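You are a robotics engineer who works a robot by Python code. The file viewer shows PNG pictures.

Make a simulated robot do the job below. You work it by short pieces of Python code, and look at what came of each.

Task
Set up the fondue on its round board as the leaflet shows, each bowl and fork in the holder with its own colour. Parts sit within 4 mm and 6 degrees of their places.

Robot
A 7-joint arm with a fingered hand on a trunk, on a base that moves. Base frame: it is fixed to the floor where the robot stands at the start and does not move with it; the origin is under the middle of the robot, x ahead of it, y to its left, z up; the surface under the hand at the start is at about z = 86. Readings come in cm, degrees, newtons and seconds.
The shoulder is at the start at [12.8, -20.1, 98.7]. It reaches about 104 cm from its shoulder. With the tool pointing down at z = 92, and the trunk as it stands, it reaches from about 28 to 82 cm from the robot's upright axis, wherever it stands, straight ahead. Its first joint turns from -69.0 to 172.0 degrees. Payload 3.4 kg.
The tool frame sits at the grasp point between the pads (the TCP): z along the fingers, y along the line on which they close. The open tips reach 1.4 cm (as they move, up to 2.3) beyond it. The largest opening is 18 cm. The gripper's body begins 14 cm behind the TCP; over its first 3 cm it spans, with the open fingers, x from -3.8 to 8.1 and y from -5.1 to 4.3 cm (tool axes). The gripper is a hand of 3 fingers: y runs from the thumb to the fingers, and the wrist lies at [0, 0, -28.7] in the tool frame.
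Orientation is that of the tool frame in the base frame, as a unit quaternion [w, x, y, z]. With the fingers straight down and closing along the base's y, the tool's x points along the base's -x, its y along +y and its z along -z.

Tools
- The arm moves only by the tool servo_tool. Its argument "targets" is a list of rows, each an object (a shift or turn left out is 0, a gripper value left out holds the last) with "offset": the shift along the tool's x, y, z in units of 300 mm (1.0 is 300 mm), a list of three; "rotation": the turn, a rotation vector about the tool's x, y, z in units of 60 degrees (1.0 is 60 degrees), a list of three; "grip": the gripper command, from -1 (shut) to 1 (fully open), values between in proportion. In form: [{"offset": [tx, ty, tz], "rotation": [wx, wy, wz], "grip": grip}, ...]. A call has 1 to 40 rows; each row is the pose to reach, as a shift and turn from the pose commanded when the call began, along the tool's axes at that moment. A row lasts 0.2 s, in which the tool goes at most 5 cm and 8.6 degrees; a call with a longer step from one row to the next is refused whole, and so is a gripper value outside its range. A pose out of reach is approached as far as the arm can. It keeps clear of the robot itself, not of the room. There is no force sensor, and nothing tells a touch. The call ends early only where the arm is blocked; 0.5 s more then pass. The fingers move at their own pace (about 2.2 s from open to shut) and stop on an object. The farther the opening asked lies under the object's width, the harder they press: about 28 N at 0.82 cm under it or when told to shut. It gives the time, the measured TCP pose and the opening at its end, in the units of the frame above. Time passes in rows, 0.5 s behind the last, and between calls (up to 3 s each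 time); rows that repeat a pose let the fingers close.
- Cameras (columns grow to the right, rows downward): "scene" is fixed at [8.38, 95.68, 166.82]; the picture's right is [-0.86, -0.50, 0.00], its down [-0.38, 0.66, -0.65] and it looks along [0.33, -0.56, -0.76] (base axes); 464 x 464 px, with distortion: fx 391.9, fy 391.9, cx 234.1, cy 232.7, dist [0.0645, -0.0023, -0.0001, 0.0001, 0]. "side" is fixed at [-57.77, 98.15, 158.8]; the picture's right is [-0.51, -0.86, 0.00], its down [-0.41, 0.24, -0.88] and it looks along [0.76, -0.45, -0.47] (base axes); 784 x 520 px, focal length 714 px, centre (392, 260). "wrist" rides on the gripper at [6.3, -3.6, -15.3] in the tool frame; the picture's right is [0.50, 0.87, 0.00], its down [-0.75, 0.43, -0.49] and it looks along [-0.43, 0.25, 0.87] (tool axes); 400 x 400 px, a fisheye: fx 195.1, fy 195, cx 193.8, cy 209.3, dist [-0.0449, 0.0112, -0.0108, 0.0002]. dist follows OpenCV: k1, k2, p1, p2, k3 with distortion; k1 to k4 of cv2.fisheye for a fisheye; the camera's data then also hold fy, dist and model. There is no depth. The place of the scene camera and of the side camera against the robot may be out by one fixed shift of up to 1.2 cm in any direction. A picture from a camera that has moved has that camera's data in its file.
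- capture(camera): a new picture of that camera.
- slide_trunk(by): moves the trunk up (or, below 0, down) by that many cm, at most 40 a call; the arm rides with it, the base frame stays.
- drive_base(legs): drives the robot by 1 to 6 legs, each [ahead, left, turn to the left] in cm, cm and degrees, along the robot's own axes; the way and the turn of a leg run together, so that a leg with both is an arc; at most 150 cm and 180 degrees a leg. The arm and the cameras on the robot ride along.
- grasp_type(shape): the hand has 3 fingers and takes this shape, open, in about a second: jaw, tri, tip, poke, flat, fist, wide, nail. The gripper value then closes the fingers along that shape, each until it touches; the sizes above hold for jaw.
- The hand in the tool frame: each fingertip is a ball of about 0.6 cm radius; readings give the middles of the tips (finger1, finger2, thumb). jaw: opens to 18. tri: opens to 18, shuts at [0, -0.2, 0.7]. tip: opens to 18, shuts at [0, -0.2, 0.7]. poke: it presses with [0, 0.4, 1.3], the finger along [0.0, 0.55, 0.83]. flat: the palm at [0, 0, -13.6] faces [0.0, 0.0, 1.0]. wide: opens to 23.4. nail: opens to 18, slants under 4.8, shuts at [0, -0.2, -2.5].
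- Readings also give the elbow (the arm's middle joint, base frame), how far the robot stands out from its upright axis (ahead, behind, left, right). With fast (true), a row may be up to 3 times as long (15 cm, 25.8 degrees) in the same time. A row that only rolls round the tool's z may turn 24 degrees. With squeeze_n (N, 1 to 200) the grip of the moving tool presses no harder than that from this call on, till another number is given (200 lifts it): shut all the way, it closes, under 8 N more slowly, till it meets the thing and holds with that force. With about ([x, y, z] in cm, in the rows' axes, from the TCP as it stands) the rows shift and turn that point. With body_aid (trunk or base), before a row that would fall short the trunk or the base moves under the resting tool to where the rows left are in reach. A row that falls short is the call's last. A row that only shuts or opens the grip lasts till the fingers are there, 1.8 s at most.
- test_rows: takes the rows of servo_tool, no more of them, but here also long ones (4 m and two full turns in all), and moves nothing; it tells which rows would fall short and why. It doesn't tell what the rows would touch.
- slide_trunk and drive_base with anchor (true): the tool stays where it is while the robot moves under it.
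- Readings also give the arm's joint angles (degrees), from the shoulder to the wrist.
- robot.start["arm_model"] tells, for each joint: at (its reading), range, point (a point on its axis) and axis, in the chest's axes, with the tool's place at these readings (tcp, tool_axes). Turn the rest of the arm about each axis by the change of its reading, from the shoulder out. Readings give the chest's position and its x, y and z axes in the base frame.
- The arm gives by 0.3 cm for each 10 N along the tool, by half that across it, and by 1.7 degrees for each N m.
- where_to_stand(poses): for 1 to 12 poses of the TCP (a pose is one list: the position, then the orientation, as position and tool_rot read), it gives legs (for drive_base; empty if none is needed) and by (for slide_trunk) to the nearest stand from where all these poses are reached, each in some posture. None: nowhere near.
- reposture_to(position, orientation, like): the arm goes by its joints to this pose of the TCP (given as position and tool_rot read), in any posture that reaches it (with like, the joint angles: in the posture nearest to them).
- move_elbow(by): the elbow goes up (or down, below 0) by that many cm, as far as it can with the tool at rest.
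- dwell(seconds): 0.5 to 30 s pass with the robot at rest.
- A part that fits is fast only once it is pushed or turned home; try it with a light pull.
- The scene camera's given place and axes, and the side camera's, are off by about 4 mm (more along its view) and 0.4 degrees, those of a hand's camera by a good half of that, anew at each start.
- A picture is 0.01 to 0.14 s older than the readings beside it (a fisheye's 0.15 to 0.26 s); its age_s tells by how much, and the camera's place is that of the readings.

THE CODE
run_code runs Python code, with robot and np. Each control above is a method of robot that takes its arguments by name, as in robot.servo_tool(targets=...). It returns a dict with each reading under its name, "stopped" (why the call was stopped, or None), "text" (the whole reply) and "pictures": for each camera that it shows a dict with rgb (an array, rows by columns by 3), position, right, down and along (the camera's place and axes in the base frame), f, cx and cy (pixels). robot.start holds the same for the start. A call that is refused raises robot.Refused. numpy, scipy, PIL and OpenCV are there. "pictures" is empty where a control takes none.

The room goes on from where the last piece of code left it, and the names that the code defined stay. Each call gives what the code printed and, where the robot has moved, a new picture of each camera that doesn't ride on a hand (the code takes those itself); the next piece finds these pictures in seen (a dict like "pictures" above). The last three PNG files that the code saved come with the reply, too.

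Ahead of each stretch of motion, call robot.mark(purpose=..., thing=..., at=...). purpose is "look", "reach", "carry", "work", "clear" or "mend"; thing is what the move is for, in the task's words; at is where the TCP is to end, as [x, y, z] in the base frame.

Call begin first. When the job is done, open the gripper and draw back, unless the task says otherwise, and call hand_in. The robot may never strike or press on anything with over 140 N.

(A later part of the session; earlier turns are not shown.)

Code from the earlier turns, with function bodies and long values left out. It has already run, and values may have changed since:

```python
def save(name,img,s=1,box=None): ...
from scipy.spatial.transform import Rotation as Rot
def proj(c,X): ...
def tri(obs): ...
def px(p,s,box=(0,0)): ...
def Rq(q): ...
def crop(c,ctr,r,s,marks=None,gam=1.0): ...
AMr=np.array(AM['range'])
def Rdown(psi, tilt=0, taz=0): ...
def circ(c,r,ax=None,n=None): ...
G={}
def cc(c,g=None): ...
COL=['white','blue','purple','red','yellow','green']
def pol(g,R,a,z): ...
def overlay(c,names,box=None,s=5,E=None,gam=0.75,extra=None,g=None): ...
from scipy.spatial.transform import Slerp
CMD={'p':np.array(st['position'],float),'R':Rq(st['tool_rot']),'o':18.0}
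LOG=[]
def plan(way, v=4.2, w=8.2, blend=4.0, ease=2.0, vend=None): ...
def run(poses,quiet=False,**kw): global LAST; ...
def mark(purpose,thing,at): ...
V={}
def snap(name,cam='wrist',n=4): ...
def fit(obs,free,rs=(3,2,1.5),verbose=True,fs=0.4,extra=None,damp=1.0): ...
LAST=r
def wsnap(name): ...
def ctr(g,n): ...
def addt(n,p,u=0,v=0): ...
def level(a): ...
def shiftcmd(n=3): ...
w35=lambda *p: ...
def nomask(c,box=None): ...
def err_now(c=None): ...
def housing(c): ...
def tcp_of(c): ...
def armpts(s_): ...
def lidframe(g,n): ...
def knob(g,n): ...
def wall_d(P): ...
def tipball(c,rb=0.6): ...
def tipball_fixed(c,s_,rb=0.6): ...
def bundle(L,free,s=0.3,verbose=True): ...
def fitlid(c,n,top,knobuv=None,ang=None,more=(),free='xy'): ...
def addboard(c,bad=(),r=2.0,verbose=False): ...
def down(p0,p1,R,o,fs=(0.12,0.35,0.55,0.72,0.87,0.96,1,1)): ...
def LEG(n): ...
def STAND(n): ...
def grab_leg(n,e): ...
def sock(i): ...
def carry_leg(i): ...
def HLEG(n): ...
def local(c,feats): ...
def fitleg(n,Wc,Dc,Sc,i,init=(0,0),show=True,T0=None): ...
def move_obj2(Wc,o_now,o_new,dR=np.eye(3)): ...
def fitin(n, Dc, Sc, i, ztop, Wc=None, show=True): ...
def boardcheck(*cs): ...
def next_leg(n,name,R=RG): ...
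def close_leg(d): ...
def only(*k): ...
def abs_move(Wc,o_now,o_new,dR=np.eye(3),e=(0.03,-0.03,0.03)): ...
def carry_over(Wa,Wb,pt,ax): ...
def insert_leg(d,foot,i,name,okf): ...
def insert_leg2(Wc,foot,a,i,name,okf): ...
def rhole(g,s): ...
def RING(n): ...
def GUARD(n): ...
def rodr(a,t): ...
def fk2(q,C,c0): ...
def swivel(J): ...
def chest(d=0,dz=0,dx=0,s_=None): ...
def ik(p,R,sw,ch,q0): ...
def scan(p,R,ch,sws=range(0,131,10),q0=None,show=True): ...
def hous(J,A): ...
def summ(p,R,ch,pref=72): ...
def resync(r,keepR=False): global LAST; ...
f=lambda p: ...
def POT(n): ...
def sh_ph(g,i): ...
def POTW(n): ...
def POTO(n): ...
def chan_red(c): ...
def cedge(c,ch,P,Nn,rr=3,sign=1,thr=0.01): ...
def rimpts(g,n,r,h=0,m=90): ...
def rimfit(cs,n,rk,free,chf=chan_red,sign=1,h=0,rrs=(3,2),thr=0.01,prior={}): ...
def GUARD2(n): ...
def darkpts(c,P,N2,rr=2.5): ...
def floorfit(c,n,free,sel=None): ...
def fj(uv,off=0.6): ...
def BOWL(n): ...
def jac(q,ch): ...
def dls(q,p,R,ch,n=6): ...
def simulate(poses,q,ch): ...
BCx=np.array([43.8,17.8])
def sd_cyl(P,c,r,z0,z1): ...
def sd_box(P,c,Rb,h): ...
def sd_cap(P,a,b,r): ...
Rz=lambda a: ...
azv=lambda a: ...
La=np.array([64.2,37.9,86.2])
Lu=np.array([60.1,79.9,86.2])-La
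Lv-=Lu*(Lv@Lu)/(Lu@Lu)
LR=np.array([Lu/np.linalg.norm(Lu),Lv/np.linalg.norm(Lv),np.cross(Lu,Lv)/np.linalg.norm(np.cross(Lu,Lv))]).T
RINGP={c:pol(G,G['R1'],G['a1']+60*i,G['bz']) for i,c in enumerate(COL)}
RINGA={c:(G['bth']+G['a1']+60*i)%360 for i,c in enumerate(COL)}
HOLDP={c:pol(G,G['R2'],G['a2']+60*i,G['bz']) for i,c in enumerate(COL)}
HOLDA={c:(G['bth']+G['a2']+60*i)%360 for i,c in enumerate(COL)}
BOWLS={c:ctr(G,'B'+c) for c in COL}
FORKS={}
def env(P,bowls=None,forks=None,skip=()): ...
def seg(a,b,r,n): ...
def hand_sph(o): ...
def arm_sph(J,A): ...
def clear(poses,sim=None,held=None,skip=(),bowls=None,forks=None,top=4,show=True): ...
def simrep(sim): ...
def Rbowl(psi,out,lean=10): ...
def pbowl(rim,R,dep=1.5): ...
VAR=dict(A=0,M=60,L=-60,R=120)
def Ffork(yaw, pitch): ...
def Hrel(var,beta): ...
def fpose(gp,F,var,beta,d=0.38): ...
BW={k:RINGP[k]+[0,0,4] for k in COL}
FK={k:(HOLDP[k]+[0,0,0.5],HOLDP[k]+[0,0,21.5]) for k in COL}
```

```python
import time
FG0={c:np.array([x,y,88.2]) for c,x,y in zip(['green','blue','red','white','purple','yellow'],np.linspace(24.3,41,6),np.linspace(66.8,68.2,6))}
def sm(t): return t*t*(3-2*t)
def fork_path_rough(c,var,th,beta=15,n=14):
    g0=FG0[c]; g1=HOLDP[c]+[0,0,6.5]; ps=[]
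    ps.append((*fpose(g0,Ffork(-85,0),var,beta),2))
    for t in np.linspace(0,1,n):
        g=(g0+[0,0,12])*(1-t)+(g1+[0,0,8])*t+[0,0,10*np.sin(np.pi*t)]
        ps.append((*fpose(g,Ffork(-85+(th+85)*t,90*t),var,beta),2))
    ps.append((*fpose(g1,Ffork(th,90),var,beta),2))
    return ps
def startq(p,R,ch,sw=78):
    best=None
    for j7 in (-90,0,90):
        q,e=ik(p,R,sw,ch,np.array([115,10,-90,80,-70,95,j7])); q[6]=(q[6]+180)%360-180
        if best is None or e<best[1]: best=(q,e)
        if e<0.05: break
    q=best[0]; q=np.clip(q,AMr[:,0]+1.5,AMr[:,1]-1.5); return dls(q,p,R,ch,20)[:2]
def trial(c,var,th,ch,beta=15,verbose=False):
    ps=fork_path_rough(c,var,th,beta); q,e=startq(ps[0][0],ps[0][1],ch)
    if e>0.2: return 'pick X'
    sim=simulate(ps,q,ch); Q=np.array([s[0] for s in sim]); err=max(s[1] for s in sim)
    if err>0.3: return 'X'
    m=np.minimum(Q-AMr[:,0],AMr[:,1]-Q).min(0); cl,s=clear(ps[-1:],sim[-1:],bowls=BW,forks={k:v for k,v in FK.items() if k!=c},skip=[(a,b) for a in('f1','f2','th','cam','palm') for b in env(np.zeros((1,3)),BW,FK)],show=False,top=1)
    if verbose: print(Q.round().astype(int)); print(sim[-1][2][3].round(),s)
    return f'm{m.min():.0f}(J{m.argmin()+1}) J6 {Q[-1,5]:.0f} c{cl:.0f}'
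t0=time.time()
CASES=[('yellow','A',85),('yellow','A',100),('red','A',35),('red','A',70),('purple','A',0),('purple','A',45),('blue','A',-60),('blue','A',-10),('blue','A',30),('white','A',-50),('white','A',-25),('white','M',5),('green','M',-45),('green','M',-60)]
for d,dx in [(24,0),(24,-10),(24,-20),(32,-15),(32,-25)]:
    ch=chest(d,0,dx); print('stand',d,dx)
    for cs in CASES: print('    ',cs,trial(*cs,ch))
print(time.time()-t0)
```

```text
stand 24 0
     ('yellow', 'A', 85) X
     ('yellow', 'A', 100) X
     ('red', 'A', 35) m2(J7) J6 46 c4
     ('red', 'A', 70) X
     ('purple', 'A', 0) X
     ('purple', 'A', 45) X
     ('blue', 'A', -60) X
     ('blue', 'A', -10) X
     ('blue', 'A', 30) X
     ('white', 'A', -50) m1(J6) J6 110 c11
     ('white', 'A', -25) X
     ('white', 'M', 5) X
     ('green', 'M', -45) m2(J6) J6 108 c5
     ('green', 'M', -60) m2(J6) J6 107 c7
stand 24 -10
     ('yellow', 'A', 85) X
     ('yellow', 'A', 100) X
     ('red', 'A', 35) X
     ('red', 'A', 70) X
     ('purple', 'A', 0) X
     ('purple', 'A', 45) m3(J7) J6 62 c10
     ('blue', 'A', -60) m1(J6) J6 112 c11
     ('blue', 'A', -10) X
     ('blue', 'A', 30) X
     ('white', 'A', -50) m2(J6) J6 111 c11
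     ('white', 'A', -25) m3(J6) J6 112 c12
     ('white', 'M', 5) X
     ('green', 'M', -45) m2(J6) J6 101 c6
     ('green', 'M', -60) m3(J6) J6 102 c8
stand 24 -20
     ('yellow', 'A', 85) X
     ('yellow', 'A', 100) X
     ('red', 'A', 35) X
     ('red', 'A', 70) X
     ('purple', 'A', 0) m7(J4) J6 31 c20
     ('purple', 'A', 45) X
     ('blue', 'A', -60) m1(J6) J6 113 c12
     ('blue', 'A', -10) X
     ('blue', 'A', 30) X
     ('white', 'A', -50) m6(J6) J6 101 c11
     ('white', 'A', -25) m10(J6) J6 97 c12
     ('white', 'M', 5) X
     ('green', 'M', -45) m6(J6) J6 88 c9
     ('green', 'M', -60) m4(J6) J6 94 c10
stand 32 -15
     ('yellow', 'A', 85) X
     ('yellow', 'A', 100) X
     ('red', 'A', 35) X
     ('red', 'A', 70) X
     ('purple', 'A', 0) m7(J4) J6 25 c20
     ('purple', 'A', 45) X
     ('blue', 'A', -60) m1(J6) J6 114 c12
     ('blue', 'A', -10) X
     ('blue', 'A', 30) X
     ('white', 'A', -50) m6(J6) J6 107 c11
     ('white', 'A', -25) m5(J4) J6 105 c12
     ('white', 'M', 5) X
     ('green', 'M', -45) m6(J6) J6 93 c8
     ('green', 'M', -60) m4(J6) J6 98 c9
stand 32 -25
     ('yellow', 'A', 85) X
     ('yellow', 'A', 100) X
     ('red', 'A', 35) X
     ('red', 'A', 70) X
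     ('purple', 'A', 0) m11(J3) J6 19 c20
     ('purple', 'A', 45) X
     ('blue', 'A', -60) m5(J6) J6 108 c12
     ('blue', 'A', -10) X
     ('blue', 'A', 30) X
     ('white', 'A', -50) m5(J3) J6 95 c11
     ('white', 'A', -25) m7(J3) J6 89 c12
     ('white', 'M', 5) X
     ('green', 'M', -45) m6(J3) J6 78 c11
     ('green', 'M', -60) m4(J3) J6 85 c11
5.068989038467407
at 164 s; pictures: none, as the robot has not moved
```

```python
def trial(c,var,th,ch,beta=15,verbose=False,sw=78):
    ps=fork_path_rough(c,var,th,beta,n=24); q,e=startq(ps[0][0],ps[0][1],ch,sw)
    if e>0.2: return -99,'pick X'
    sim=simulate(ps,q,ch); Q=np.array([s[0] for s in sim]); err=max(s[1] for s in sim)
    M=np.minimum(Q-AMr[:,0],AMr[:,1]-Q); m=M.min(0)
    if verbose: print(np.c_[Q,[s[1] for s in sim]].round().astype(int)); print(sim[-1][2][3].round())
    if err>0.3: return -err,f'X J{m.argmin()+1}'
    cl,s=clear(ps[-1:],sim[-1:],bowls=BW,forks={k:v for k,v in FK.items() if k!=c},skip=[(a,b) for a in('f1','f2','th','cam','palm') for b in env(np.zeros((1,3)),BW,FK)],show=False,top=1)
    return min(m.min(),cl*3),f'm{m.min():.0f}(J{m.argmin()+1}) minJ6 {np.abs(Q[:,5]).min():.0f} step {np.abs(np.diff(Q[1:-1],axis=0)).max():.0f} q {Q[-1].round().astype(int).tolist()} {s}'
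OPT=dict(yellow=[(v,t) for v in 'AR' for t in (78,90,105)],red=[(v,t) for v in 'AR' for t in (18,30,45,60)]+[('M',108)],purple=[(v,t) for v in 'AR' for t in (-41,-20,0,20,45)]+[('M',48),('M',65)],
  blue=[(v,t) for v in 'AR' for t in (-80,-60,-40,-20,0,30)]+[('M',t) for t in (-10,10,30,50,70)],white=[('A',t) for t in (-70,-50,-35,-20)]+[(v,t) for v in 'ML' for t in (-50,-30,-10,10,18)],green=[(v,t) for v in 'ML' for t in (-45,-60,-75)]+[('A',-71)])
for d,dx in [(10,0),(16,0),(16,-10),(24,0),(24,-12),(24,-24)]:
    ch=chest(d,0,dx); print('stand',d,dx)
    for c in OPT:
        rs=sorted([(*trial(c,v,t,ch),v,t) for v,t in OPT[c]],key=lambda x:-x[0])
        for r_ in rs[:2]: print('    ',c,r_[2],r_[3],r_[1])
```

```text
stand 10 0
     yellow A 78 m1(J7) minJ6 38 step 27 q [42, 54, -28, 79, -48, 74, -171] elbow-counter 1.9@0
     yellow A 105 X J7
     red M 108 m3(J6) minJ6 58 step 25 q [69, 63, -70, 56, -29, 111, -139] hous-counter 4.0@0
     red A 45 X J4
     purple M 65 X J6
     purple R -41 X J6
     blue A -80 m1(J6) minJ6 69 step 5 q [131, -21, -130, 113, -58, 108, 96] fore-fwhite 9.5@0
     blue R -80 m1(J6) minJ6 69 step 5 q [131, -21, -130, 113, -58, 108, -144] fore-fwhite 9.5@0
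     white A -35 X J6
     white M -30 X J6
     green L -60 m1(J6) minJ6 69 step 6 q [126, -21, -134, 82, -92, 109, -6] fore-fwhite 5.9@0
     green M -60 m1(J6) minJ6 69 step 6 q [126, -21, -134, 82, -92, 109, 114] fore-fwhite 5.9@0
stand 16 0
     yellow A 78 m1(J7) minJ6 43 step 27 q [41, 49, -15, 68, -57, 88, -171] elbow-counter -0.5@0
     yellow A 90 X J7
     red A 30 X J4
     red A 18 X J1
     purple M 65 X J6
     purple M 48 X J4
     blue A -60 m1(J6) minJ6 68 step 5 q [131, -20, -128, 133, -72, 105, 104] hous-counter 9.0@0
     blue R -60 m1(J6) minJ6 68 step 5 q [131, -20, -128, 133, -72, 105, -136] hous-counter 9.0@0
     white M -30 m1(J6) minJ6 68 step 6 q [132, -22, -121, 129, -98, 112, 143] hous-counter 11.5@0
     white L -30 m1(J6) minJ6 68 step 6 q [132, -22, -121, 129, -98, 112, 23] hous-counter 11.5@0
     green L -45 m1(J6) minJ6 68 step 5 q [129, -9, -131, 105, -107, 106, 0] fore-fwhite 5.0@0
     green M -45 m1(J6) minJ6 68 step 5 q [129, -9, -131, 105, -107, 106, 120] fore-fwhite 5.0@0
stand 16 -10
     yellow R 78 m2(J7) minJ6 38 step 24 q [85, 52, -96, 47, -7, 79, -76] hous-counter 3.8@0
     yellow R 90 X J7
     red A 18 m4(J3) minJ6 4 step 37 q [135, 104, -143, 114, -67, 4, -128] hous-counter 6.6@0
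     red A 30 X J6
     purple M 65 m7(J4) minJ6 47 step 25 q [129, 109, -137, 102, -23, 63, -129] hous-counter 6.1@0
     purple M 48 m1(J4) minJ6 44 step 25 q [141, 127, -136, 114, -46, 54, -107] hous-counter 9.7@0
     blue A -60 m1(J6) minJ6 68 step 5 q [132, -10, -133, 124, -85, 108, 87] hous-counter 11.1@0
     blue A -40 m1(J6) minJ6 68 step 7 q [129, -10, -130, 139, -99, 113, 93] hous-counter 12.9@0
     white A -20 m6(J6) minJ6 69 step 6 q [131, -8, -127, 131, -121, 108, 68] hous-counter 12.9@0
     white M -30 m4(J6) minJ6 69 step 5 q [132, -12, -127, 121, -111, 106, 128] hous-counter 11.7@0
     green A -71 m2(J6) minJ6 68 step 6 q [120, -19, -145, 59, -92, 105, 40] fore-fwhite 7.8@0
     green M -45 m2(J6) minJ6 68 step 5 q [124, -6, -133, 90, -116, 100, 106] fore-fwhite 6.2@0
stand 24 0
     yellow A 78 X J7
     yellow A 90 X J7
     red A 30 m2(J6) minJ6 39 step 24 q [141, 124, -135, 105, -46, 42, -164] hous-counter 4.0@0
     red A 18 m1(J6) minJ6 29 step 26 q [138, 128, -132, 114, -61, 29, -147] hous-counter 5.4@0
     purple M 65 X J4
     purple M 48 X J6
     blue A -80 m1(J6) minJ6 67 step 5 q [131, -4, -140, 130, -72, 105, 100] hous-counter 9.6@0
     blue R -80 m1(J6) minJ6 67 step 5 q [131, -4, -140, 130, -72, 105, -140] hous-counter 9.6@0
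     white A -50 m1(J6) minJ6 67 step 5 q [131, -13, -129, 125, -90, 110, 85] hous-counter 10.8@0
     white A -70 m1(J6) minJ6 67 step 5 q [132, -15, -135, 109, -77, 108, 80] hous-counter 10.8@0
     green L -75 m1(J6) minJ6 67 step 6 q [125, -7, -141, 84, -91, 109, -4] fore-fwhite 8.8@0
     green M -75 m1(J6) minJ6 67 step 6 q [125, -7, -141, 84, -91, 109, 116] fore-fwhite 8.8@0
stand 24 -12
     yellow R 78 X J7
     yellow R 90 X J7
     red A 18 X J6
     red A 60 X J7
     purple M 48 m9(J3) minJ6 50 step 22 q [145, 121, -138, 98, -39, 61, -113] hous-counter 10.1@0
     purple M 65 m7(J3) minJ6 54 step 22 q [130, 101, -140, 86, -16, 73, -136] hous-counter 6.7@0
     blue M 70 m2(J4) minJ6 43 step 26 q [119, 106, -132, 112, -21, 57, -132] hous-counter 7.3@0
     blue A -80 m1(J6) minJ6 68 step 4 q [130, 2, -142, 113, -84, 110, 79] hous-counter 10.8@0
     white M -30 m6(J6) minJ6 69 step 6 q [130, 2, -131, 129, -123, 108, 124] hous-counter 11.7@0
     white L -30 m6(J6) minJ6 69 step 6 q [130, 2, -131, 129, -123, 108, 4] hous-counter 11.7@0
     green M -45 m3(J6) minJ6 67 step 5 q [124, 6, -133, 95, -125, 99, 103] fore-fwhite 6.8@0
     green L -45 m3(J6) minJ6 67 step 5 q [124, 6, -133, 95, -125, 99, -17] fore-fwhite 6.8@0
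stand 24 -24
     yellow R 78 X J4
     yellow A 78 X J4
     red A 30 m5(J7) minJ6 23 step 44 q [38, 66, -29, 70, -41, 38, -167] hous-counter 3.9@0
     red A 18 m4(J7) minJ6 11 step 55 q [39, 76, -44, 86, -27, 12, -168] hous-counter 4.8@0
     purple M 65 m16(J6) minJ6 46 step 23 q [104, 80, -125, 70, 3, 73, -144] hous-counter 7.6@0
     purple A 0 m7(J3) minJ6 31 step 14 q [149, 113, -140, 125, -144, 31, -50] hous-counter 19.6@0
     blue M 70 m15(J6) minJ6 38 step 27 q [97, 86, -115, 98, -5, 54, -140] hous-counter 8.1@0
     blue A -40 m6(J6) minJ6 70 step 7 q [130, 19, -137, 131, -130, 109, 59] hous-counter 16.2@0
     white L -10 m9(J3) minJ6 73 step 10 q [132, 19, -138, 128, -153, 87, -14] hous-counter 13.6@0
     white M -10 m9(J3) minJ6 73 step 10 q [132, 19, -138, 128, -153, 87, 106] hous-counter 13.6@0
     green L -45 m6(J3) minJ6 69 step 5 q [120, -1, -141, 69, -121, 82, -28] fore-fwhite 10.7@0
     green M -45 m6(J3) minJ6 69 step 5 q [120, -1, -141, 69, -121, 82, 92] fore-fwhite 10.7@0
at 164 s; pictures: none, as the robot has not moved
```

```python
Sb=V['S11'];Db=V['D11']
save('a.png',crop(Db,(300,375),100,6,gam=0.7)); save('b.png',crop(Sb,(210,332),70,8,gam=0.7))
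save('c.png',np.hstack([crop(V['w18'],(70,160),75,5,gam=0.7),crop(V['w29'],(90,150),75,5,gam=0.7)]))
```

```text
at 164 s; pictures: a.png, b.png, c.png
```

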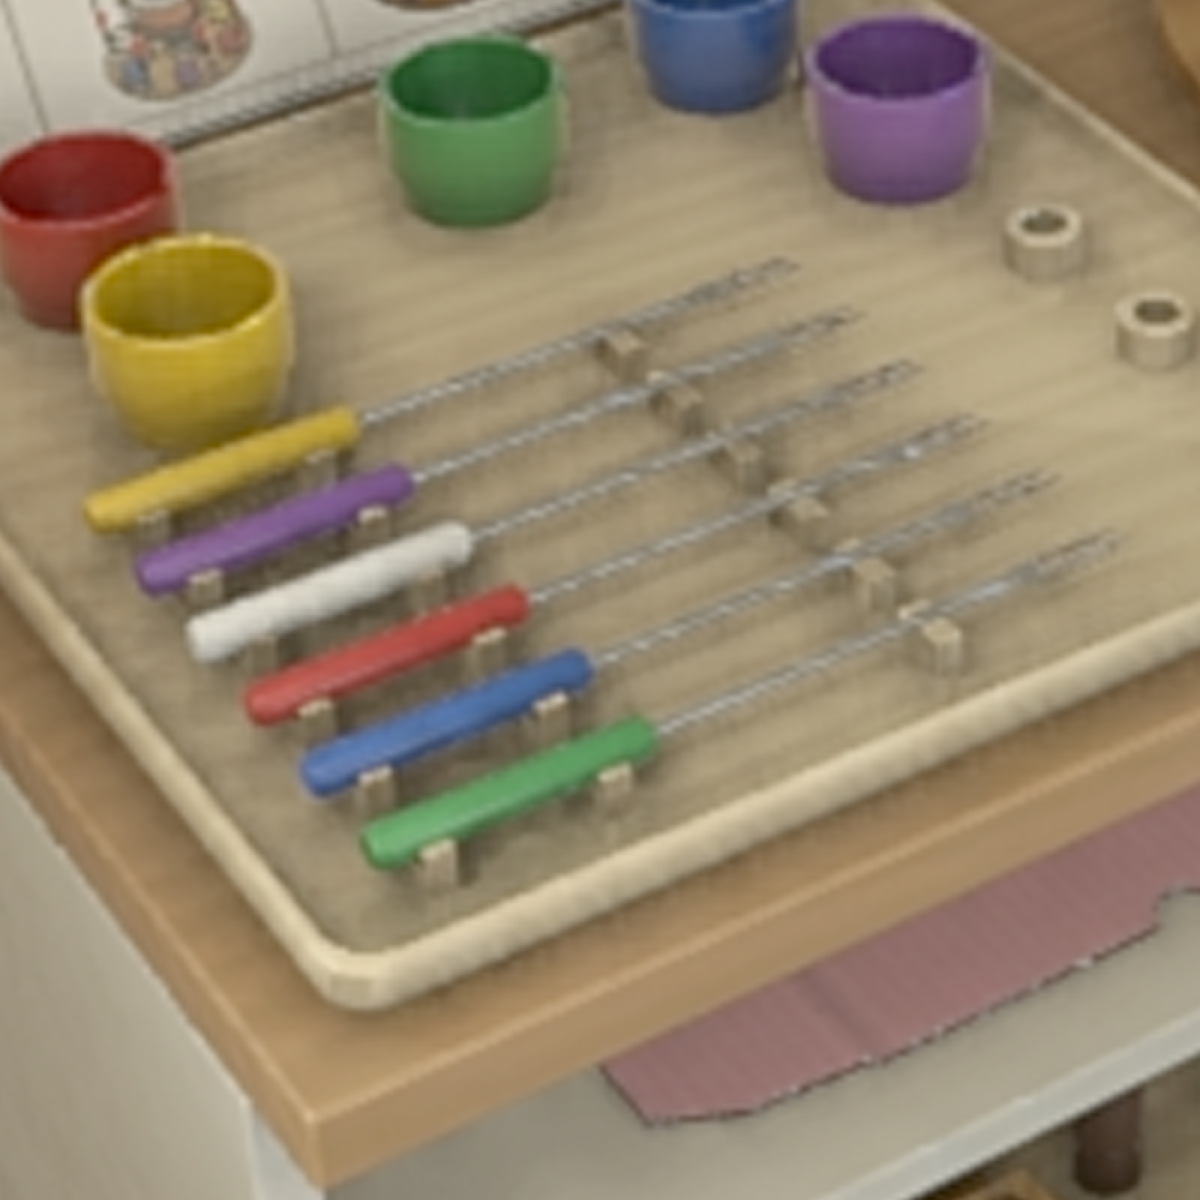

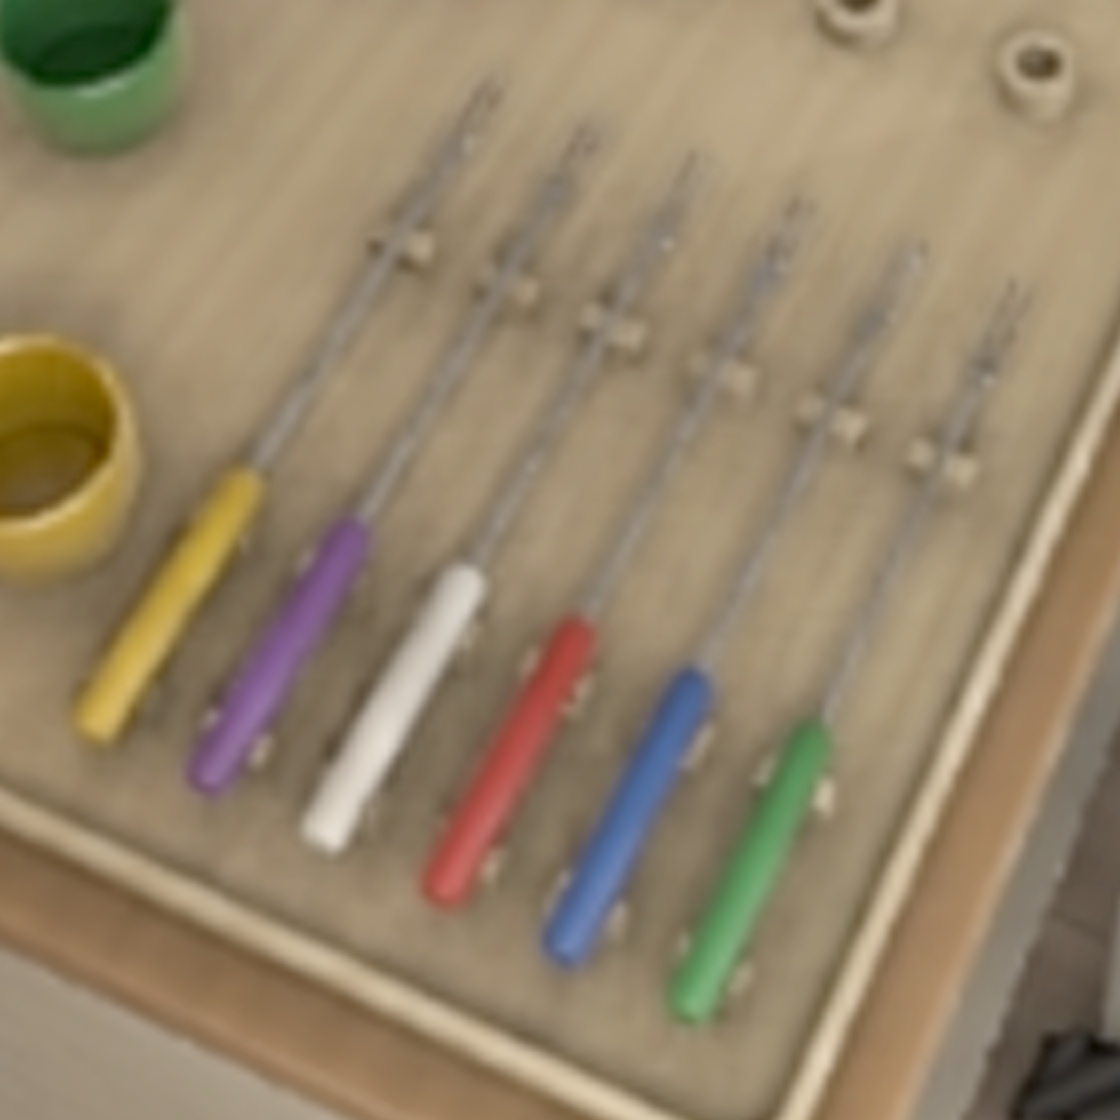

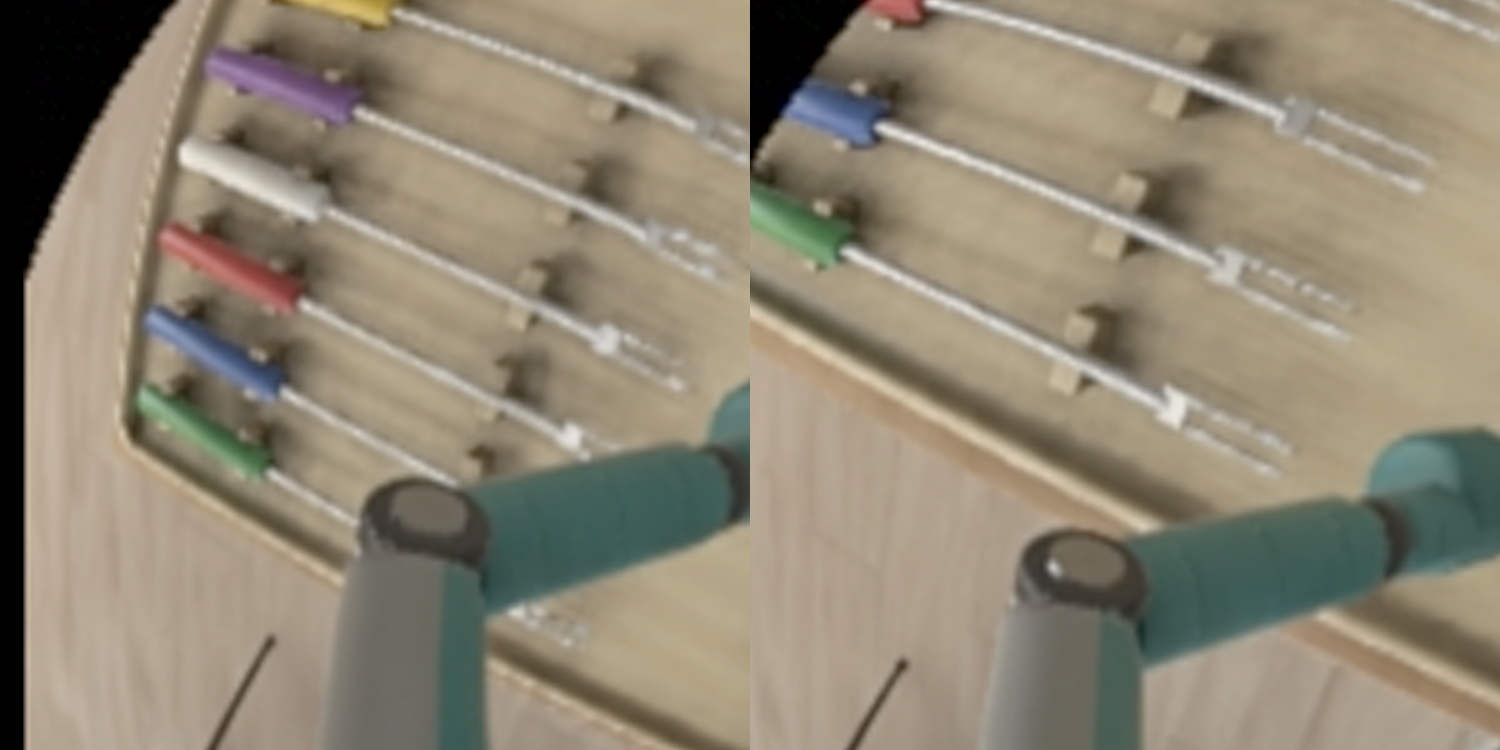

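```python
FORD=['yellow','purple','white','red','blue','green']
bS=np.array([140,262]); bD=np.array([200,275])
PS=dict(yellow=((97,727),(245,478),(487,90)),purple=((207,777),(353,528),(587,132)),white=((323,835),(465,575),(698,165)),red=((444,888),(578,628),(803,208)),blue=((567,950),(692,678),(917,250)),green=((692,1003),(812,733),(1017,290)))
PD=dict(yellow=((97,514),(347,422),(795,260)),purple=((150,578),(402,482),(853,313)),white=((202,644),(460,538),(918,365)),red=((260,706),(515,603),(982,420)),blue=((317,778),(580,666),(1053,476)),green=((378,849),(643,736),(1120,538)))
FR={}
for c in FORD:
    X=[tri([(cc(Sb),px(a,8,bS)),(cc(Db),px(b,6,bD))])[0] for a,b in zip(PS[c],PD[c])]; FR[c]=X
    print(c,[x.round(2).tolist() for x in X],np.linalg.norm(X[1]-X[0]).round(2),np.linalg.norm(X[2]-X[0]).round(2),np.degrees(np.arctan2(*(X[2]-X[0])[[1,0]])).round(1))
def dls(q,p,R,ch,n=6,soft=10):
    q=q.copy()
    for i in range(n):
        p_,R_,J,A,Jm=jac(q,ch); e=np.r_[p-p_,Rot.from_matrix(R@R_.T).as_rotvec()*30]
        push=np.clip(AMr[:,0]+soft-q,0,None)-np.clip(q-(AMr[:,1]-soft),0,None)
        if np.linalg.norm(e)<0.01 and i>1: break
        act=np.ones(7,bool)
        for k in range(3):
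            Ja=Jm*act; Ji=Ja.T@np.linalg.inv(Ja@Ja.T+0.5*np.eye(6)); d=np.degrees(Ji@e)+(np.eye(7)-Ji@Ja)@(push*act*0.5)*(i<n-2); bad=act&(((q+d)<AMr[:,0]+1)|((q+d)>AMr[:,1]-1))
            if not bad.any(): break
            act&=~bad
        q+=d*min(1,10/max(np.abs(d).max(),1e-9))
    p_,R_,J,A=fk2(q,*ch); return q,np.linalg.norm(np.r_[p-p_,Rot.from_matrix(R@R_.T).as_rotvec()*30]),J,A
SG=11.0
def fork_path_rough(c,var,th,beta=15,n=24,late=0.3):
    g0=FR[c][0]+azv(-85)*(SG-0.2); g1=HOLDP[c]+[0,0,SG+0.2]; ps=[]
    ps.append((*fpose(g0,Ffork(-85,0),var,beta),2))
    for t in np.linspace(0,1,n):
        g=(g0+[0,0,16])*(1-t)+(g1+[0,0,12])*t+[0,0,9*np.sin(np.pi*t)]
        ps.append((*fpose(g,Ffork(-85+(th+85)*min(1,t/0.85),90*np.clip((t-late)/(1-late),0,1)),var,beta),2))
    for dz in (8,4,0): ps.append((*fpose(g1+[0,0,dz],Ffork(th,90),var,beta),2))
    return ps
ARMONLY=[(a,b) for a in('f1','f2','th','cam','palm') for b in env(np.zeros((1,3)),BW,FK)]
def trial(c,var,th,ch,beta=15,verbose=False,sw=78,late=0.3):
    ps=fork_path_rough(c,var,th,beta,late=late); q,e=startq(ps[0][0],ps[0][1],ch,sw)
    if e>0.2: return -99,'pick X'
    sim=simulate(ps,q,ch); Q=np.array([s[0] for s in sim]); err=max(s[1] for s in sim)
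    M=np.minimum(Q-AMr[:,0],AMr[:,1]-Q); m=M.min(0)
    if verbose: print(np.c_[Q,[s[1] for s in sim]].round().astype(int)); print(sim[-1][2][3].round())
    if err>0.3: return -err,f'X J{m.argmin()+1}'
    cl,s=clear(ps[-1:],sim[-1:],bowls=BW,forks={},skip=ARMONLY,show=False,top=1)
    return min(m.min(),cl*2,np.abs(Q[:,5]).min()/2),f'm{m.min():.0f}(J{m.argmin()+1}) minJ6 {np.abs(Q[:,5]).min():.0f} step {np.abs(np.diff(Q[1:-3],axis=0)).max():.0f} q {Q[-1].round().astype(int).tolist()} {s}'
for c in ('yellow','red','green','white'):
    for var in 'AM':
        out=[]
        for rel in range(-105,106,15):
            th=HOLDA[c]+180+rel; p,R=fpose(HOLDP[c]+[0,0,SG+0.2],Ffork(th,90),var,15)
            out.append(round(float(clear([(p+[0,0,dz],R,o) for dz,o in ((0,3.),(4,1),(8,1))],bowls=BW,forks={k:v for k,v in FK.items() if k!=c},skip=('h'+c,),show=False)[0]),1))
        print(c,var,out)
    print('   theta',[int((HOLDA[c]+180+rel+180)%360-180) for rel in range(-105,106,15)])
```

```text
yellow [[39.96, 74.61, 88.11], [40.93, 66.97, 87.95], [42.43, 52.37, 87.69]] 7.7 22.37 -83.7
purple [[36.82, 74.19, 87.81], [37.57, 66.66, 87.82], [39.02, 52.13, 87.63]] 7.57 22.17 -84.3
white [[33.39, 73.94, 87.77], [34.14, 66.33, 87.94], [35.48, 51.68, 87.76]] 7.65 22.35 -84.6
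red [[29.95, 73.57, 87.92], [30.72, 66.12, 87.91], [32.04, 51.43, 87.79]] 7.49 22.24 -84.6
blue [[26.47, 73.32, 87.92], [27.42, 65.73, 87.84], [28.42, 51.12, 87.95]] 7.65 22.29 -85.0
green [[23.16, 72.93, 87.91], [23.97, 65.47, 87.83], [25.39, 50.68, 87.61]] 7.51 22.36 -84.3
yellow A [-1.6, 2.0, 4.8, 5.8, 6.1, 6.5, 4.7, 2.1, 1.2, 1.9, 4.2, 2.1, 0.8, 2.6, -1.1]
yellow M [-1.1, 2.6, 3.6, 3.6, 3.8, 4.3, 5.0, 2.3, 1.2, 1.7, 3.9, 2.7, 0.5, 2.0, -1.6]
   theta [63, 78, 93, 108, 123, 138, 153, 168, -176, -161, -146, -131, -116, -101, -86]
red A [-1.6, 1.4, 2.8, 3.9, 4.0, 4.2, 4.4, 4.4, 4.2, 4.0, 3.8, 3.6, 3.3, 2.6, -1.1]
red M [-1.1, 2.1, 2.9, 3.5, 3.7, 3.9, 4.1, 4.3, 4.5, 4.3, 4.1, 4.0, 3.7, 2.0, -1.6]
   theta [3, 18, 33, 48, 63, 78, 93, 108, 123, 138, 153, 168, -176, -161, -146]
green A [-1.6, 2.0, 4.8, 5.7, 4.2, -2.2, -4.0, -0.9, 3.4, 6.0, 5.1, 4.3, 3.5, 2.6, -1.1]
green M [-1.1, 2.6, 3.6, 3.6, 3.8, -1.4, -3.7, -1.3, 2.9, 5.7, 5.9, 5.4, 3.8, 1.7, -1.6]
   theta [123, 138, 153, 168, -176, -161, -146, -131, -116, -101, -86, -71, -56, -41, -26]
white A [-1.6, 1.4, 2.8, 3.9, 4.0, 4.2, 4.4, 4.5, 4.2, 4.0, 3.8, 3.7, 3.3, 2.6, -1.1]
white M [-1.1, 2.2, 2.9, 3.5, 3.7, 3.9, 4.1, 4.3, 4.5, 4.3, 4.1, 4.0, 3.7, 2.0, -1.6]
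   theta [-176, -161, -146, -131, -116, -101, -86, -71, -56, -41, -26, -11, 3, 18, 33]
at 164 s; pictures: none, as the robot has not moved
```

```python
OPT=dict(yellow=[(v,t) for v in 'AM' for t in (82,95)],red=[(v,t) for v in 'AM' for t in (25,45,65,85)],purple=[(v,t) for v in 'AM' for t in (-35,-15,30,50,70)],
  blue=[(v,t) for v in 'AM' for t in (-85,-60,-40,-20,50,70)],white=[(v,t) for v in 'AM' for t in (-60,-40,-20,0,12)],green=[(v,t) for v in 'AM' for t in (-47,-60)])
t0=time.time()
for d,dx,dz in [(16,0,0),(16,-10,0),(24,-12,0),(24,-22,0),(16,0,12),(16,-10,12),(24,-12,12),(24,-22,12)]:
    ch=chest(d,dz,dx); print('stand',d,dx,dz)
    for c in OPT:
        rs=sorted([(*trial(c,v,t,ch),v,t) for v,t in OPT[c]],key=lambda x:-x[0])
        for r_ in rs[:1]: print('    ',c,r_[2],r_[3],r_[1])
print(time.time()-t0)
```

```text
stand 16 0 0
     yellow M 82 m3(J6) minJ6 68 step 16 q [66, 66, -61, 72, -26, 78, -122] hous-counter 8.3@0
     red M 85 m4(J6) minJ6 67 step 18 q [69, 82, -74, 72, -16, 91, -135] hous-counter 8.5@0
     purple M 50 m4(J6) minJ6 63 step 23 q [126, 137, -118, 122, -41, 63, -107] hous-counter 12.4@0
     blue M 70 m3(J6) minJ6 67 step 31 q [5, 18, 50, 132, -67, 110, -70] fore-counter 9.8@0
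     white M -20 m4(J4) minJ6 67 step 8 q [144, -18, -115, 139, -100, 106, 141] hous-counter 17.0@0
     green A -60 m3(J6) minJ6 68 step 9 q [137, -15, -137, 93, -89, 103, 55] hous-counter 15.5@0
stand 16 -10 0
     yellow M 82 m1(J6) minJ6 70 step 16 q [82, 49, -78, 41, -22, 88, -128] hous-counter 8.3@0
     red M 25 m4(J6) minJ6 10 step 17 q [124, 103, -130, 115, -37, 10, -97] hous-counter 9.1@0
     purple M 30 m6(J6) minJ6 36 step 16 q [131, 132, -124, 129, -61, 36, -83] hous-counter 16.7@0
     blue M 70 m5(J6) minJ6 42 step 22 q [79, 106, -97, 130, -11, 42, -137] hous-counter 11.4@0
     white M -20 m6(J6) minJ6 68 step 7 q [136, -3, -121, 132, -119, 108, 121] hous-counter 17.0@0
     green M -47 m3(J6) minJ6 67 step 5 q [130, -6, -132, 90, -110, 100, 103] hous-counter 15.5@0
stand 24 -12 0
     yellow M 82 X J6
     red M 25 m4(J6) minJ6 19 step 18 q [124, 100, -130, 104, -17, 19, -116] hous-counter 8.8@0
     purple M 30 m5(J6) minJ6 44 step 15 q [138, 129, -125, 115, -54, 44, -91] hous-counter 16.7@0
     blue M 50 m5(J6) minJ6 38 step 19 q [117, 120, -123, 128, -34, 38, -112] hous-counter 15.1@0
     white M -40 m6(J6) minJ6 68 step 6 q [136, 0, -129, 121, -110, 106, 121] hous-counter 15.6@0
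     green M -47 m4(J6) minJ6 67 step 5 q [129, 6, -133, 94, -120, 98, 100] hous-counter 15.5@0
stand 24 -22 0
     yellow M 82 X J3
     red M 25 m3(J6) minJ6 17 step 19 q [83, 84, -91, 91, 1, 17, -128] hous-counter 9.0@0
     purple M -35 m7(J5) minJ6 73 step 10 q [138, 65, -136, 137, -157, 95, 79] hous-counter 18.7@0
     blue M -40 m6(J6) minJ6 69 step 6 q [136, 21, -133, 134, -125, 109, 116] hous-counter 19.7@0
     white A -20 m7(J6) minJ6 71 step 8 q [132, 21, -128, 127, -141, 96, 40] hous-counter 17.1@0
     green A -47 m5(J6) minJ6 68 step 5 q [125, 2, -137, 75, -120, 87, 31] hous-counter 15.5@0
stand 16 0 12
     yellow M 82 m13(J6) minJ6 60 step 20 q [58, 62, -67, 65, -23, 77, -136] hous-counter 8.5@0
     red M 65 m10(J6) minJ6 58 step 24 q [80, 92, -110, 90, 2, 62, -155] hous-counter 9.5@0
     purple M 70 m4(J4) minJ6 59 step 27 q [108, 114, -133, 105, -19, 68, -148] hous-counter 10.6@0
     blue A -85 m3(J6) minJ6 60 step 5 q [120, -17, -141, 113, -65, 103, 101] hous-counter 14.1@0
     white M -60 X J2
     green A -47 m6(J6) minJ6 61 step 5 q [120, -13, -137, 100, -108, 105, 66] hous-counter 15.5@0
stand 16 -10 12
     yellow M 82 m12(J6) minJ6 62 step 19 q [71, 41, -70, 28, -27, 92, -138] hous-counter 8.6@0
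     red M 65 m13(J6) minJ6 60 step 22 q [65, 77, -87, 72, -2, 66, -146] hous-counter 9.0@0
     purple M 70 m15(J6) minJ6 60 step 23 q [90, 96, -119, 97, -4, 63, -155] hous-counter 11.3@0
     blue M -60 m6(J6) minJ6 59 step 5 q [122, -16, -140, 117, -88, 105, 151] hous-counter 15.4@0
     white M -20 m6(J6) minJ6 60 step 7 q [121, -14, -134, 125, -125, 109, 134] hous-counter 17.0@0
     green M -47 m9(J6) minJ6 59 step 5 q [114, -7, -133, 84, -121, 103, 109] hous-counter 15.5@0
stand 24 -12 12
     yellow M 82 X J4
     red M 45 m13(J6) minJ6 47 step 22 q [83, 85, -110, 81, 16, 48, -154] hous-counter 9.6@0
     purple M 70 m13(J6) minJ6 61 step 21 q [89, 90, -119, 79, 0, 76, -155] hous-counter 11.4@0
     blue M 70 m12(J4) minJ6 52 step 24 q [91, 99, -122, 110, -5, 52, -155] hous-counter 13.2@0
     white M -60 m7(J3) minJ6 60 step 4 q [120, -12, -140, 96, -98, 105, 128] hous-counter 15.5@0
     green M -47 m11(J6) minJ6 59 step 5 q [113, 4, -133, 89, -129, 101, 106] hous-counter 15.5@0
stand 24 -22 12
     yellow M 82 X J3
     red M 45 m13(J6) minJ6 51 step 21 q [64, 68, -80, 57, 0, 55, -140] hous-counter 8.7@0
     purple M 50 m14(J6) minJ6 49 step 22 q [97, 90, -125, 89, 12, 50, -156] hous-counter 16.0@0
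     blue M 70 m14(J6) minJ6 53 step 22 q [72, 85, -98, 97, -1, 53, -151] hous-counter 12.8@0
     white A -20 m13(J3) minJ6 63 step 8 q [117, 15, -134, 121, -151, 101, 50] hous-counter 17.1@0
     green A -47 m10(J3) minJ6 60 step 5 q [111, 0, -137, 69, -128, 88, 37] hous-counter 15.5@0
35.89153981208801
at 164 s; pictures: none, as the robot has not moved
```

```python
BPLAN=dict(blue=('th',58,55.3),white=('th',42,-4.7),yellow=('f1',-15,-4.7),red=('f1',-72,-64.7),green=('th',-72,-64.7),purple=('f1',-124.7,-124.7))
BORD=list(BPLAN); OB=7.7
def polar(r,a,z): return np.r_[BCx+r*azv(a)[:2],z]
VIA=dict(blue=[polar(24,108,99),polar(20.5,132,98.5)],white=[polar(22,72,98)],yellow=[np.array([57.,42,100]),polar(21.5,15,100),polar(21,-20,99)],
         red=[np.array([49.,40,112.5]),np.array([43.,6,113]),polar(19,265.3,108)],green=[polar(22.5,48,99)],purple=[np.array([40.,33,112]),polar(14,185,112.5),polar(18.5,203,106)])
def lerpR(out,a,b,t): return Rbowl(a+(b-a)*t,out)
def spread(pts,Ra,Rb,f0=0.,f1=1.):
    d=np.r_[0,np.cumsum(np.linalg.norm(np.diff(np.array(pts),axis=0),axis=1))]; t=np.clip((d/d[-1]-f0)/(f1-f0),0,1); sl=Slerp([0,1],Rot.from_matrix([Ra,Rb])); return [sl(x).as_matrix() for x in t]
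def carry_way(c,p0,R0,pH,RH):
    o=azv(RINGA[c]); pts=[p0+[0,0,6.5]]+VIA[c]+[pH+o*2.0+[0,0,3.6]]
    Rs=spread(pts,R0,RH,0.05,0.8)
    return [(p,R,0.0) for p,R in zip(pts,Rs)]+[(pH,RH,0.0)]
RVIA=dict(white=[polar(21.5,125,99),polar(23.5,85,99),polar(24,55,98)],yellow=[],red=[polar(21,-15,99),polar(21.5,20,99),np.array([57.,44,99])],green=[polar(19,265,107),np.array([44.,8,111.5]),np.array([49.,36,111])],purple=[polar(22,45,98)])
def reach_way(c,prev,p0,R0):
    out,psi,_=BPLAN[c]; R=Rbowl(psi,out); p=pbowl(BOWLS[c],R)
    pts=([p0+azv(RINGA[prev])*1.6+[0,0,5.0]]+RVIA[c] if prev else [p0])+[p+[0,0,6.5]]
    Rs=spread(pts,R0,R,0.15 if prev else 0,0.9)
    w=[(a,b,OB) for a,b in zip(pts,Rs)]
    return (w if prev else w[1:])+[(p+[0,0,3.2],R,OB)],p,R
def heldbowl(R): 
    P=np.vstack([circ([0,0,h],r-0.5,None,10) for h,r in ((1.0,2.85),(-1.0,2.85),(-2.0,2.45))])@R+[0,0,0.75]; return P,np.full(len(P),0.5)
sv=dict(CMD); ch=chest(18); q=np.array(LAST['joint angles']); bw=dict(BOWLS)
CMD.update(p=np.array([43.9-1.7,17.75+18,111.5]),o=11.5); q=dls(q,CMD['p'],CMD['R'],ch,20)[0]; prev=None
for c in BORD:
    w,p,R=reach_way(c,prev,CMD['p'],CMD['R']); ps=plan(w,blend=4)+[(p,R,OB)]; sim=simulate(ps,q,ch); q=sim[-1][0]
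    print(c,'reach',len(ps)); simrep(sim); clear(ps,sim,bowls={k:v for k,v in bw.items() if k not in(c,prev)},skip=[(f,k) for f in('f1','f2','th') for k in('board','counter')])
    CMD.update(p=p,R=R,o=0.0); RH=Rbowl(BPLAN[c][2],BPLAN[c][0]); pF=pbowl(RINGP[c]+[0,0,4],RH); pH=pF+[0,0,1.3]
    ps=[(a,b,5.5) for a,b,_ in plan(carry_way(c,p,R,pH,RH),v=3.8,blend=4)]+[(pF,RH,5.5)]; sim=simulate(ps,q,ch); q=sim[-1][0]
    print(c,'carry',len(ps)); simrep(sim); clear(ps,sim,held=heldbowl(R),bowls={k:v for k,v in bw.items() if k!=c},skip=[(f,k) for f in('f1','f2','th','held') for k in('board','counter')])
    bw[c]=RINGP[c]+[0,0,4]; CMD.update(p=pF,R=RH,o=OB); prev=c
CMD.update(sv)
```

```text
blue reach 14
   maxerr 0.00 qmin [112, 11, -100, 77, -85, 87, -83] qmax [133, 33, -95, 95, -60, 101, -8]
   clear: th-bpurple 2.9@13; th-bgreen 3.1@13; f1-leaflet 3.7@13; f2-bpurple 4.6@13
blue carry 16
   maxerr 0.00 qmin [112, 11, -100, 78, -85, 88, -83] qmax [125, 53, -91, 136, -72, 95, -54]
   clear: f2-hblue 2.2@15; held-hblue 2.4@14; held-bpurple 2.9@0; th-bpurple 3.0@0
white reach 17
   maxerr 0.00 qmin [110, 22, -102, 65, -87, 88, -91] qmax [124, 53, -91, 136, -72, 96, -54]
   clear: f2-hblue 1.9@0; th-leaflet 2.1@16; f1-leaflet 2.6@12; f1-handle 3.7@1
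white carry 13
   maxerr 0.01 qmin [110, 22, -102, 65, -87, 89, -91] qmax [119, 34, -99, 103, -75, 99, -19]
   clear: palm-handle 2.1@12; f2-hwhite 2.2@12; held-hwhite 2.3@11; f2-handle 2.4@11
yellow reach 14
   maxerr 0.00 qmin [107, -10, -102, 57, -79, 83, -19] qmax [119, 34, -95, 103, -66, 97, -8]
   clear: f2-hwhite 1.9@0; f1-bred 2.3@13; f2-handle 2.6@0; palm-handle 2.9@0
yellow carry 25
   maxerr 0.00 qmin [108, -10, -100, 48, -76, 84, -74] qmax [114, 55, -94, 74, -66, 106, -8]
   clear: held-bred 1.7@0; th-hyellow 2.2@24; f1-bred 2.3@0; held-hyellow 2.3@23
red reach 22
   maxerr 0.01 qmin [110, -11, -102, 48, -76, 76, -73] qmax [115, 54, -96, 73, -67, 105, 44]
   clear: th-hyellow 1.9@0; f1-bgreen 2.4@21; th-leaflet 3.5@21; f2-handle 3.7@1
red carry 30
   maxerr 0.00 qmin [110, -11, -114, 52, -76, 77, -10] qmax [139, 83, -91, 102, -62, 113, 45]
   clear: palm-handle 2.1@29; th-hred 2.2@29; th-handle 2.4@28; held-hred 2.4@27
green reach 24
   maxerr 0.00 qmin [114, -7, -115, 50, -76, 89, -9] qmax [141, 83, -106, 102, -52, 111, 34]
   clear: th-hred 1.9@0; th-handle 2.6@0; palm-handle 2.8@0; f1-guard 2.9@10
green carry 15
   maxerr 0.00 qmin [115, -7, -119, 50, -66, 89, 7] qmax [123, 34, -113, 75, -53, 97, 34]
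   clear: f2-hgreen 2.2@14; held-hgreen 2.3@12; f2-stand 3.8@13; f1-stand 3.8@13
purple reach 13
   maxerr 0.01 qmin [121, 19, -122, 68, -69, 60, 8] qmax [135, 33, -116, 103, -60, 94, 107]
   clear: f2-hgreen 1.9@0; f1-hyellow 3.9@0; f2-stand 4.0@0; f1-stand 4.0@0
purple carry 22
   maxerr 0.00 qmin [132, 19, -125, 102, -85, 61, 78] qmax [163, 94, -112, 135, -55, 110, 106]
   clear: th-hpurple 2.2@21; held-hpurple 2.3@20; th-stand 3.7@20; f2-stand 3.8@20
at 164 s; pictures: none, as the robot has not moved
```

```python
p0=CMD['p'].copy(); R0=CMD['R']
mark('clear','splash guard',p0+[0,0,5])
run([(p0+[0,0,0.05],R0,11.5),(p0+[0,0,0.2],R0,11.5),(p0+[0,0,1.0],R0,11.5),(p0+[0,0,2.6],R0,11.5),(p0+[0,0,4.2],R0,11.5),(p0+[0,0,5.0],R0,11.5)],quiet=True)
mark('reach','blue bowl',pbowl(BOWLS['blue'],Rbowl(58,'th')))
r=robot.drive_base(legs=[[-1.7,18,0]]); print(r['text']); resync(r)
S=snap('S18','scene'); D=snap('D18','side'); Wc=wsnap('w51')
Dl=local(D,['hwhite','rwhite','hgreen','rgreen']); Sl=local(S,['rblue','hblue','hwhite','rwhite','hgreen','rgreen','hpurple','rpurple'])
save('a.png',Wc['rgb'],2.2)
```

```text
time_s: 168.8
position: [42.11, 35.61, 111.4]
tool_rot: [-0.001, 0.985, -0.174, 0.0]
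opening: 11.43
shape: jaw
fingertips: [[5.64, 3.26, 0.73], [-5.59, 3.25, 0.69], [-0.02, -6.43, 0.68]]
joint angles: [133.0, 34.0, -95.4, 96.1, -59.6, 101.0, -6.4]
elbow: [30.09, 3.37, 131.91]
trunk travel left (down, up): [-23.8, 30.4]
robot x, y, heading: [-4.06, 42.44, -0.1]
stands out: [57.2, 26.3, 26.3, 46.7]
chest position: [0.49, 42.0, 113.12]
chest axes: [[0.99, -0.0025, -0.1413], [0.0029, 1.0, 0.0031], [0.1413, -0.0035, 0.99]]
  local D 4 [-0.02  0.15]
  local S 8 [-0.07  0.16]
at 169 s; pictures: scene, side, a.png
```

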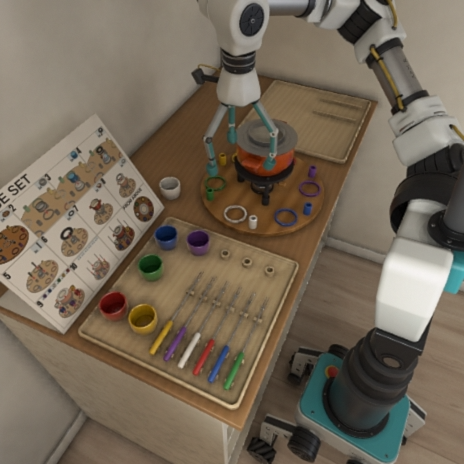

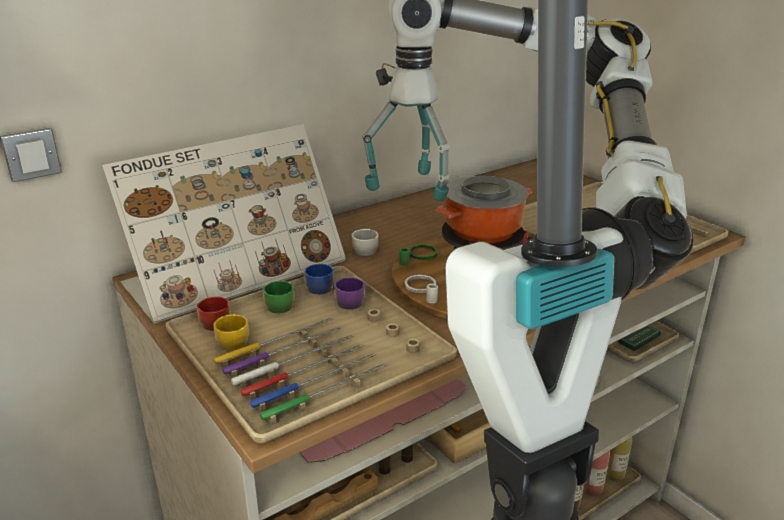

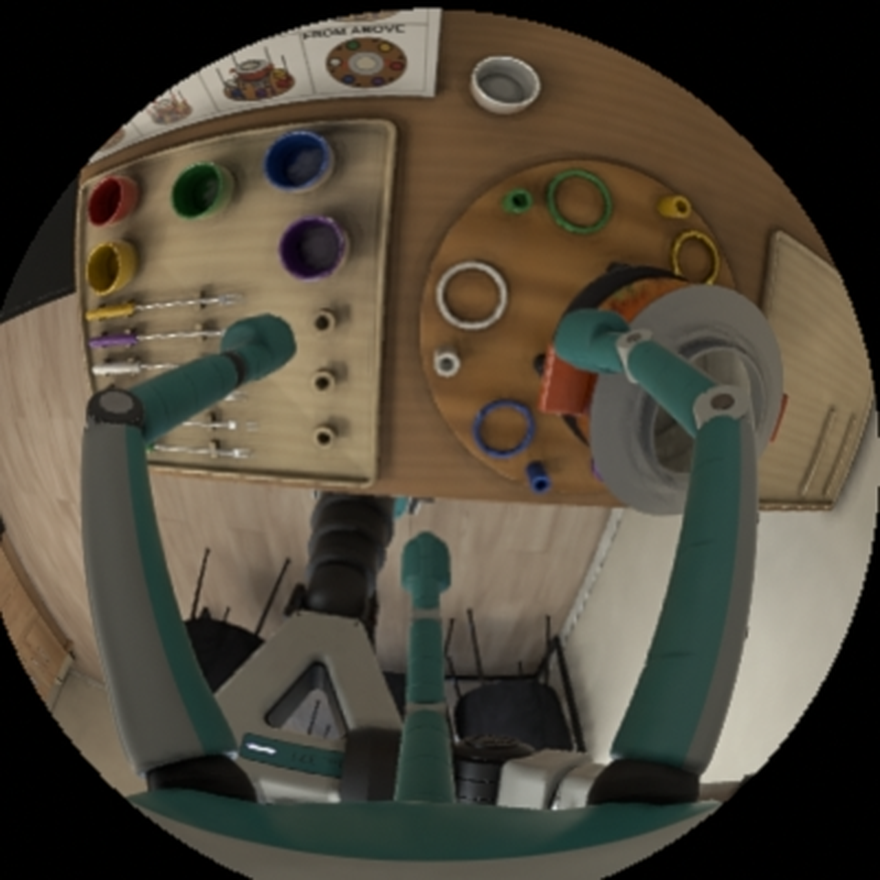

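```python
W51=Wc
addboard(W51,only('rwhite','hwhite','hiwhite','rgreen','hgreen','higreen','hyellow','hiyellow','rblue','hblue','hiblue'),r=2.5)
addt('g8',[43.75,17.8,105.2]); fit([(Sl,GUARD2('g8')[:1]),(Dl,GUARD2('g8')[:1])],['g8'+k for k in 'xyzuv'],rs=(3,2,1.5))
G['wr']=2.85; G['wi']=2.6; G['wf']=2.3; G['wc']=2.6
W51n=nomask(W51,[0,0,220,135])
ims=[]
for c in COL:
    addt('tb',BOWLS[c]); u=proj(cc(W51),BOWLS[c]-[0,0,1.5])[0].round(); ims.append(overlay(W51,BOWL('tb'),box=[*(u-22),*(u+22)],s=6,gam=0.6))
save('a.png',np.hstack(ims))
save('b.png',crop(W51,(150,28),45,10,gam=0.8))
```

```text
w51 11 rms 0.36 [0.1, -0.26, -0.04, -0.03, -0.15, -0.12] tcp [ 42.28  35.33 111.41] cmd [ 42.11  35.61 111.4 ]
g8x 43.69±0.09; g8y 17.72±0.10; g8z 105.25±0.06; g8u -0.01±0.00; g8v -0.00±0.00
med px [0.24, 0.17]
at 169 s; pictures: a.png, b.png
```

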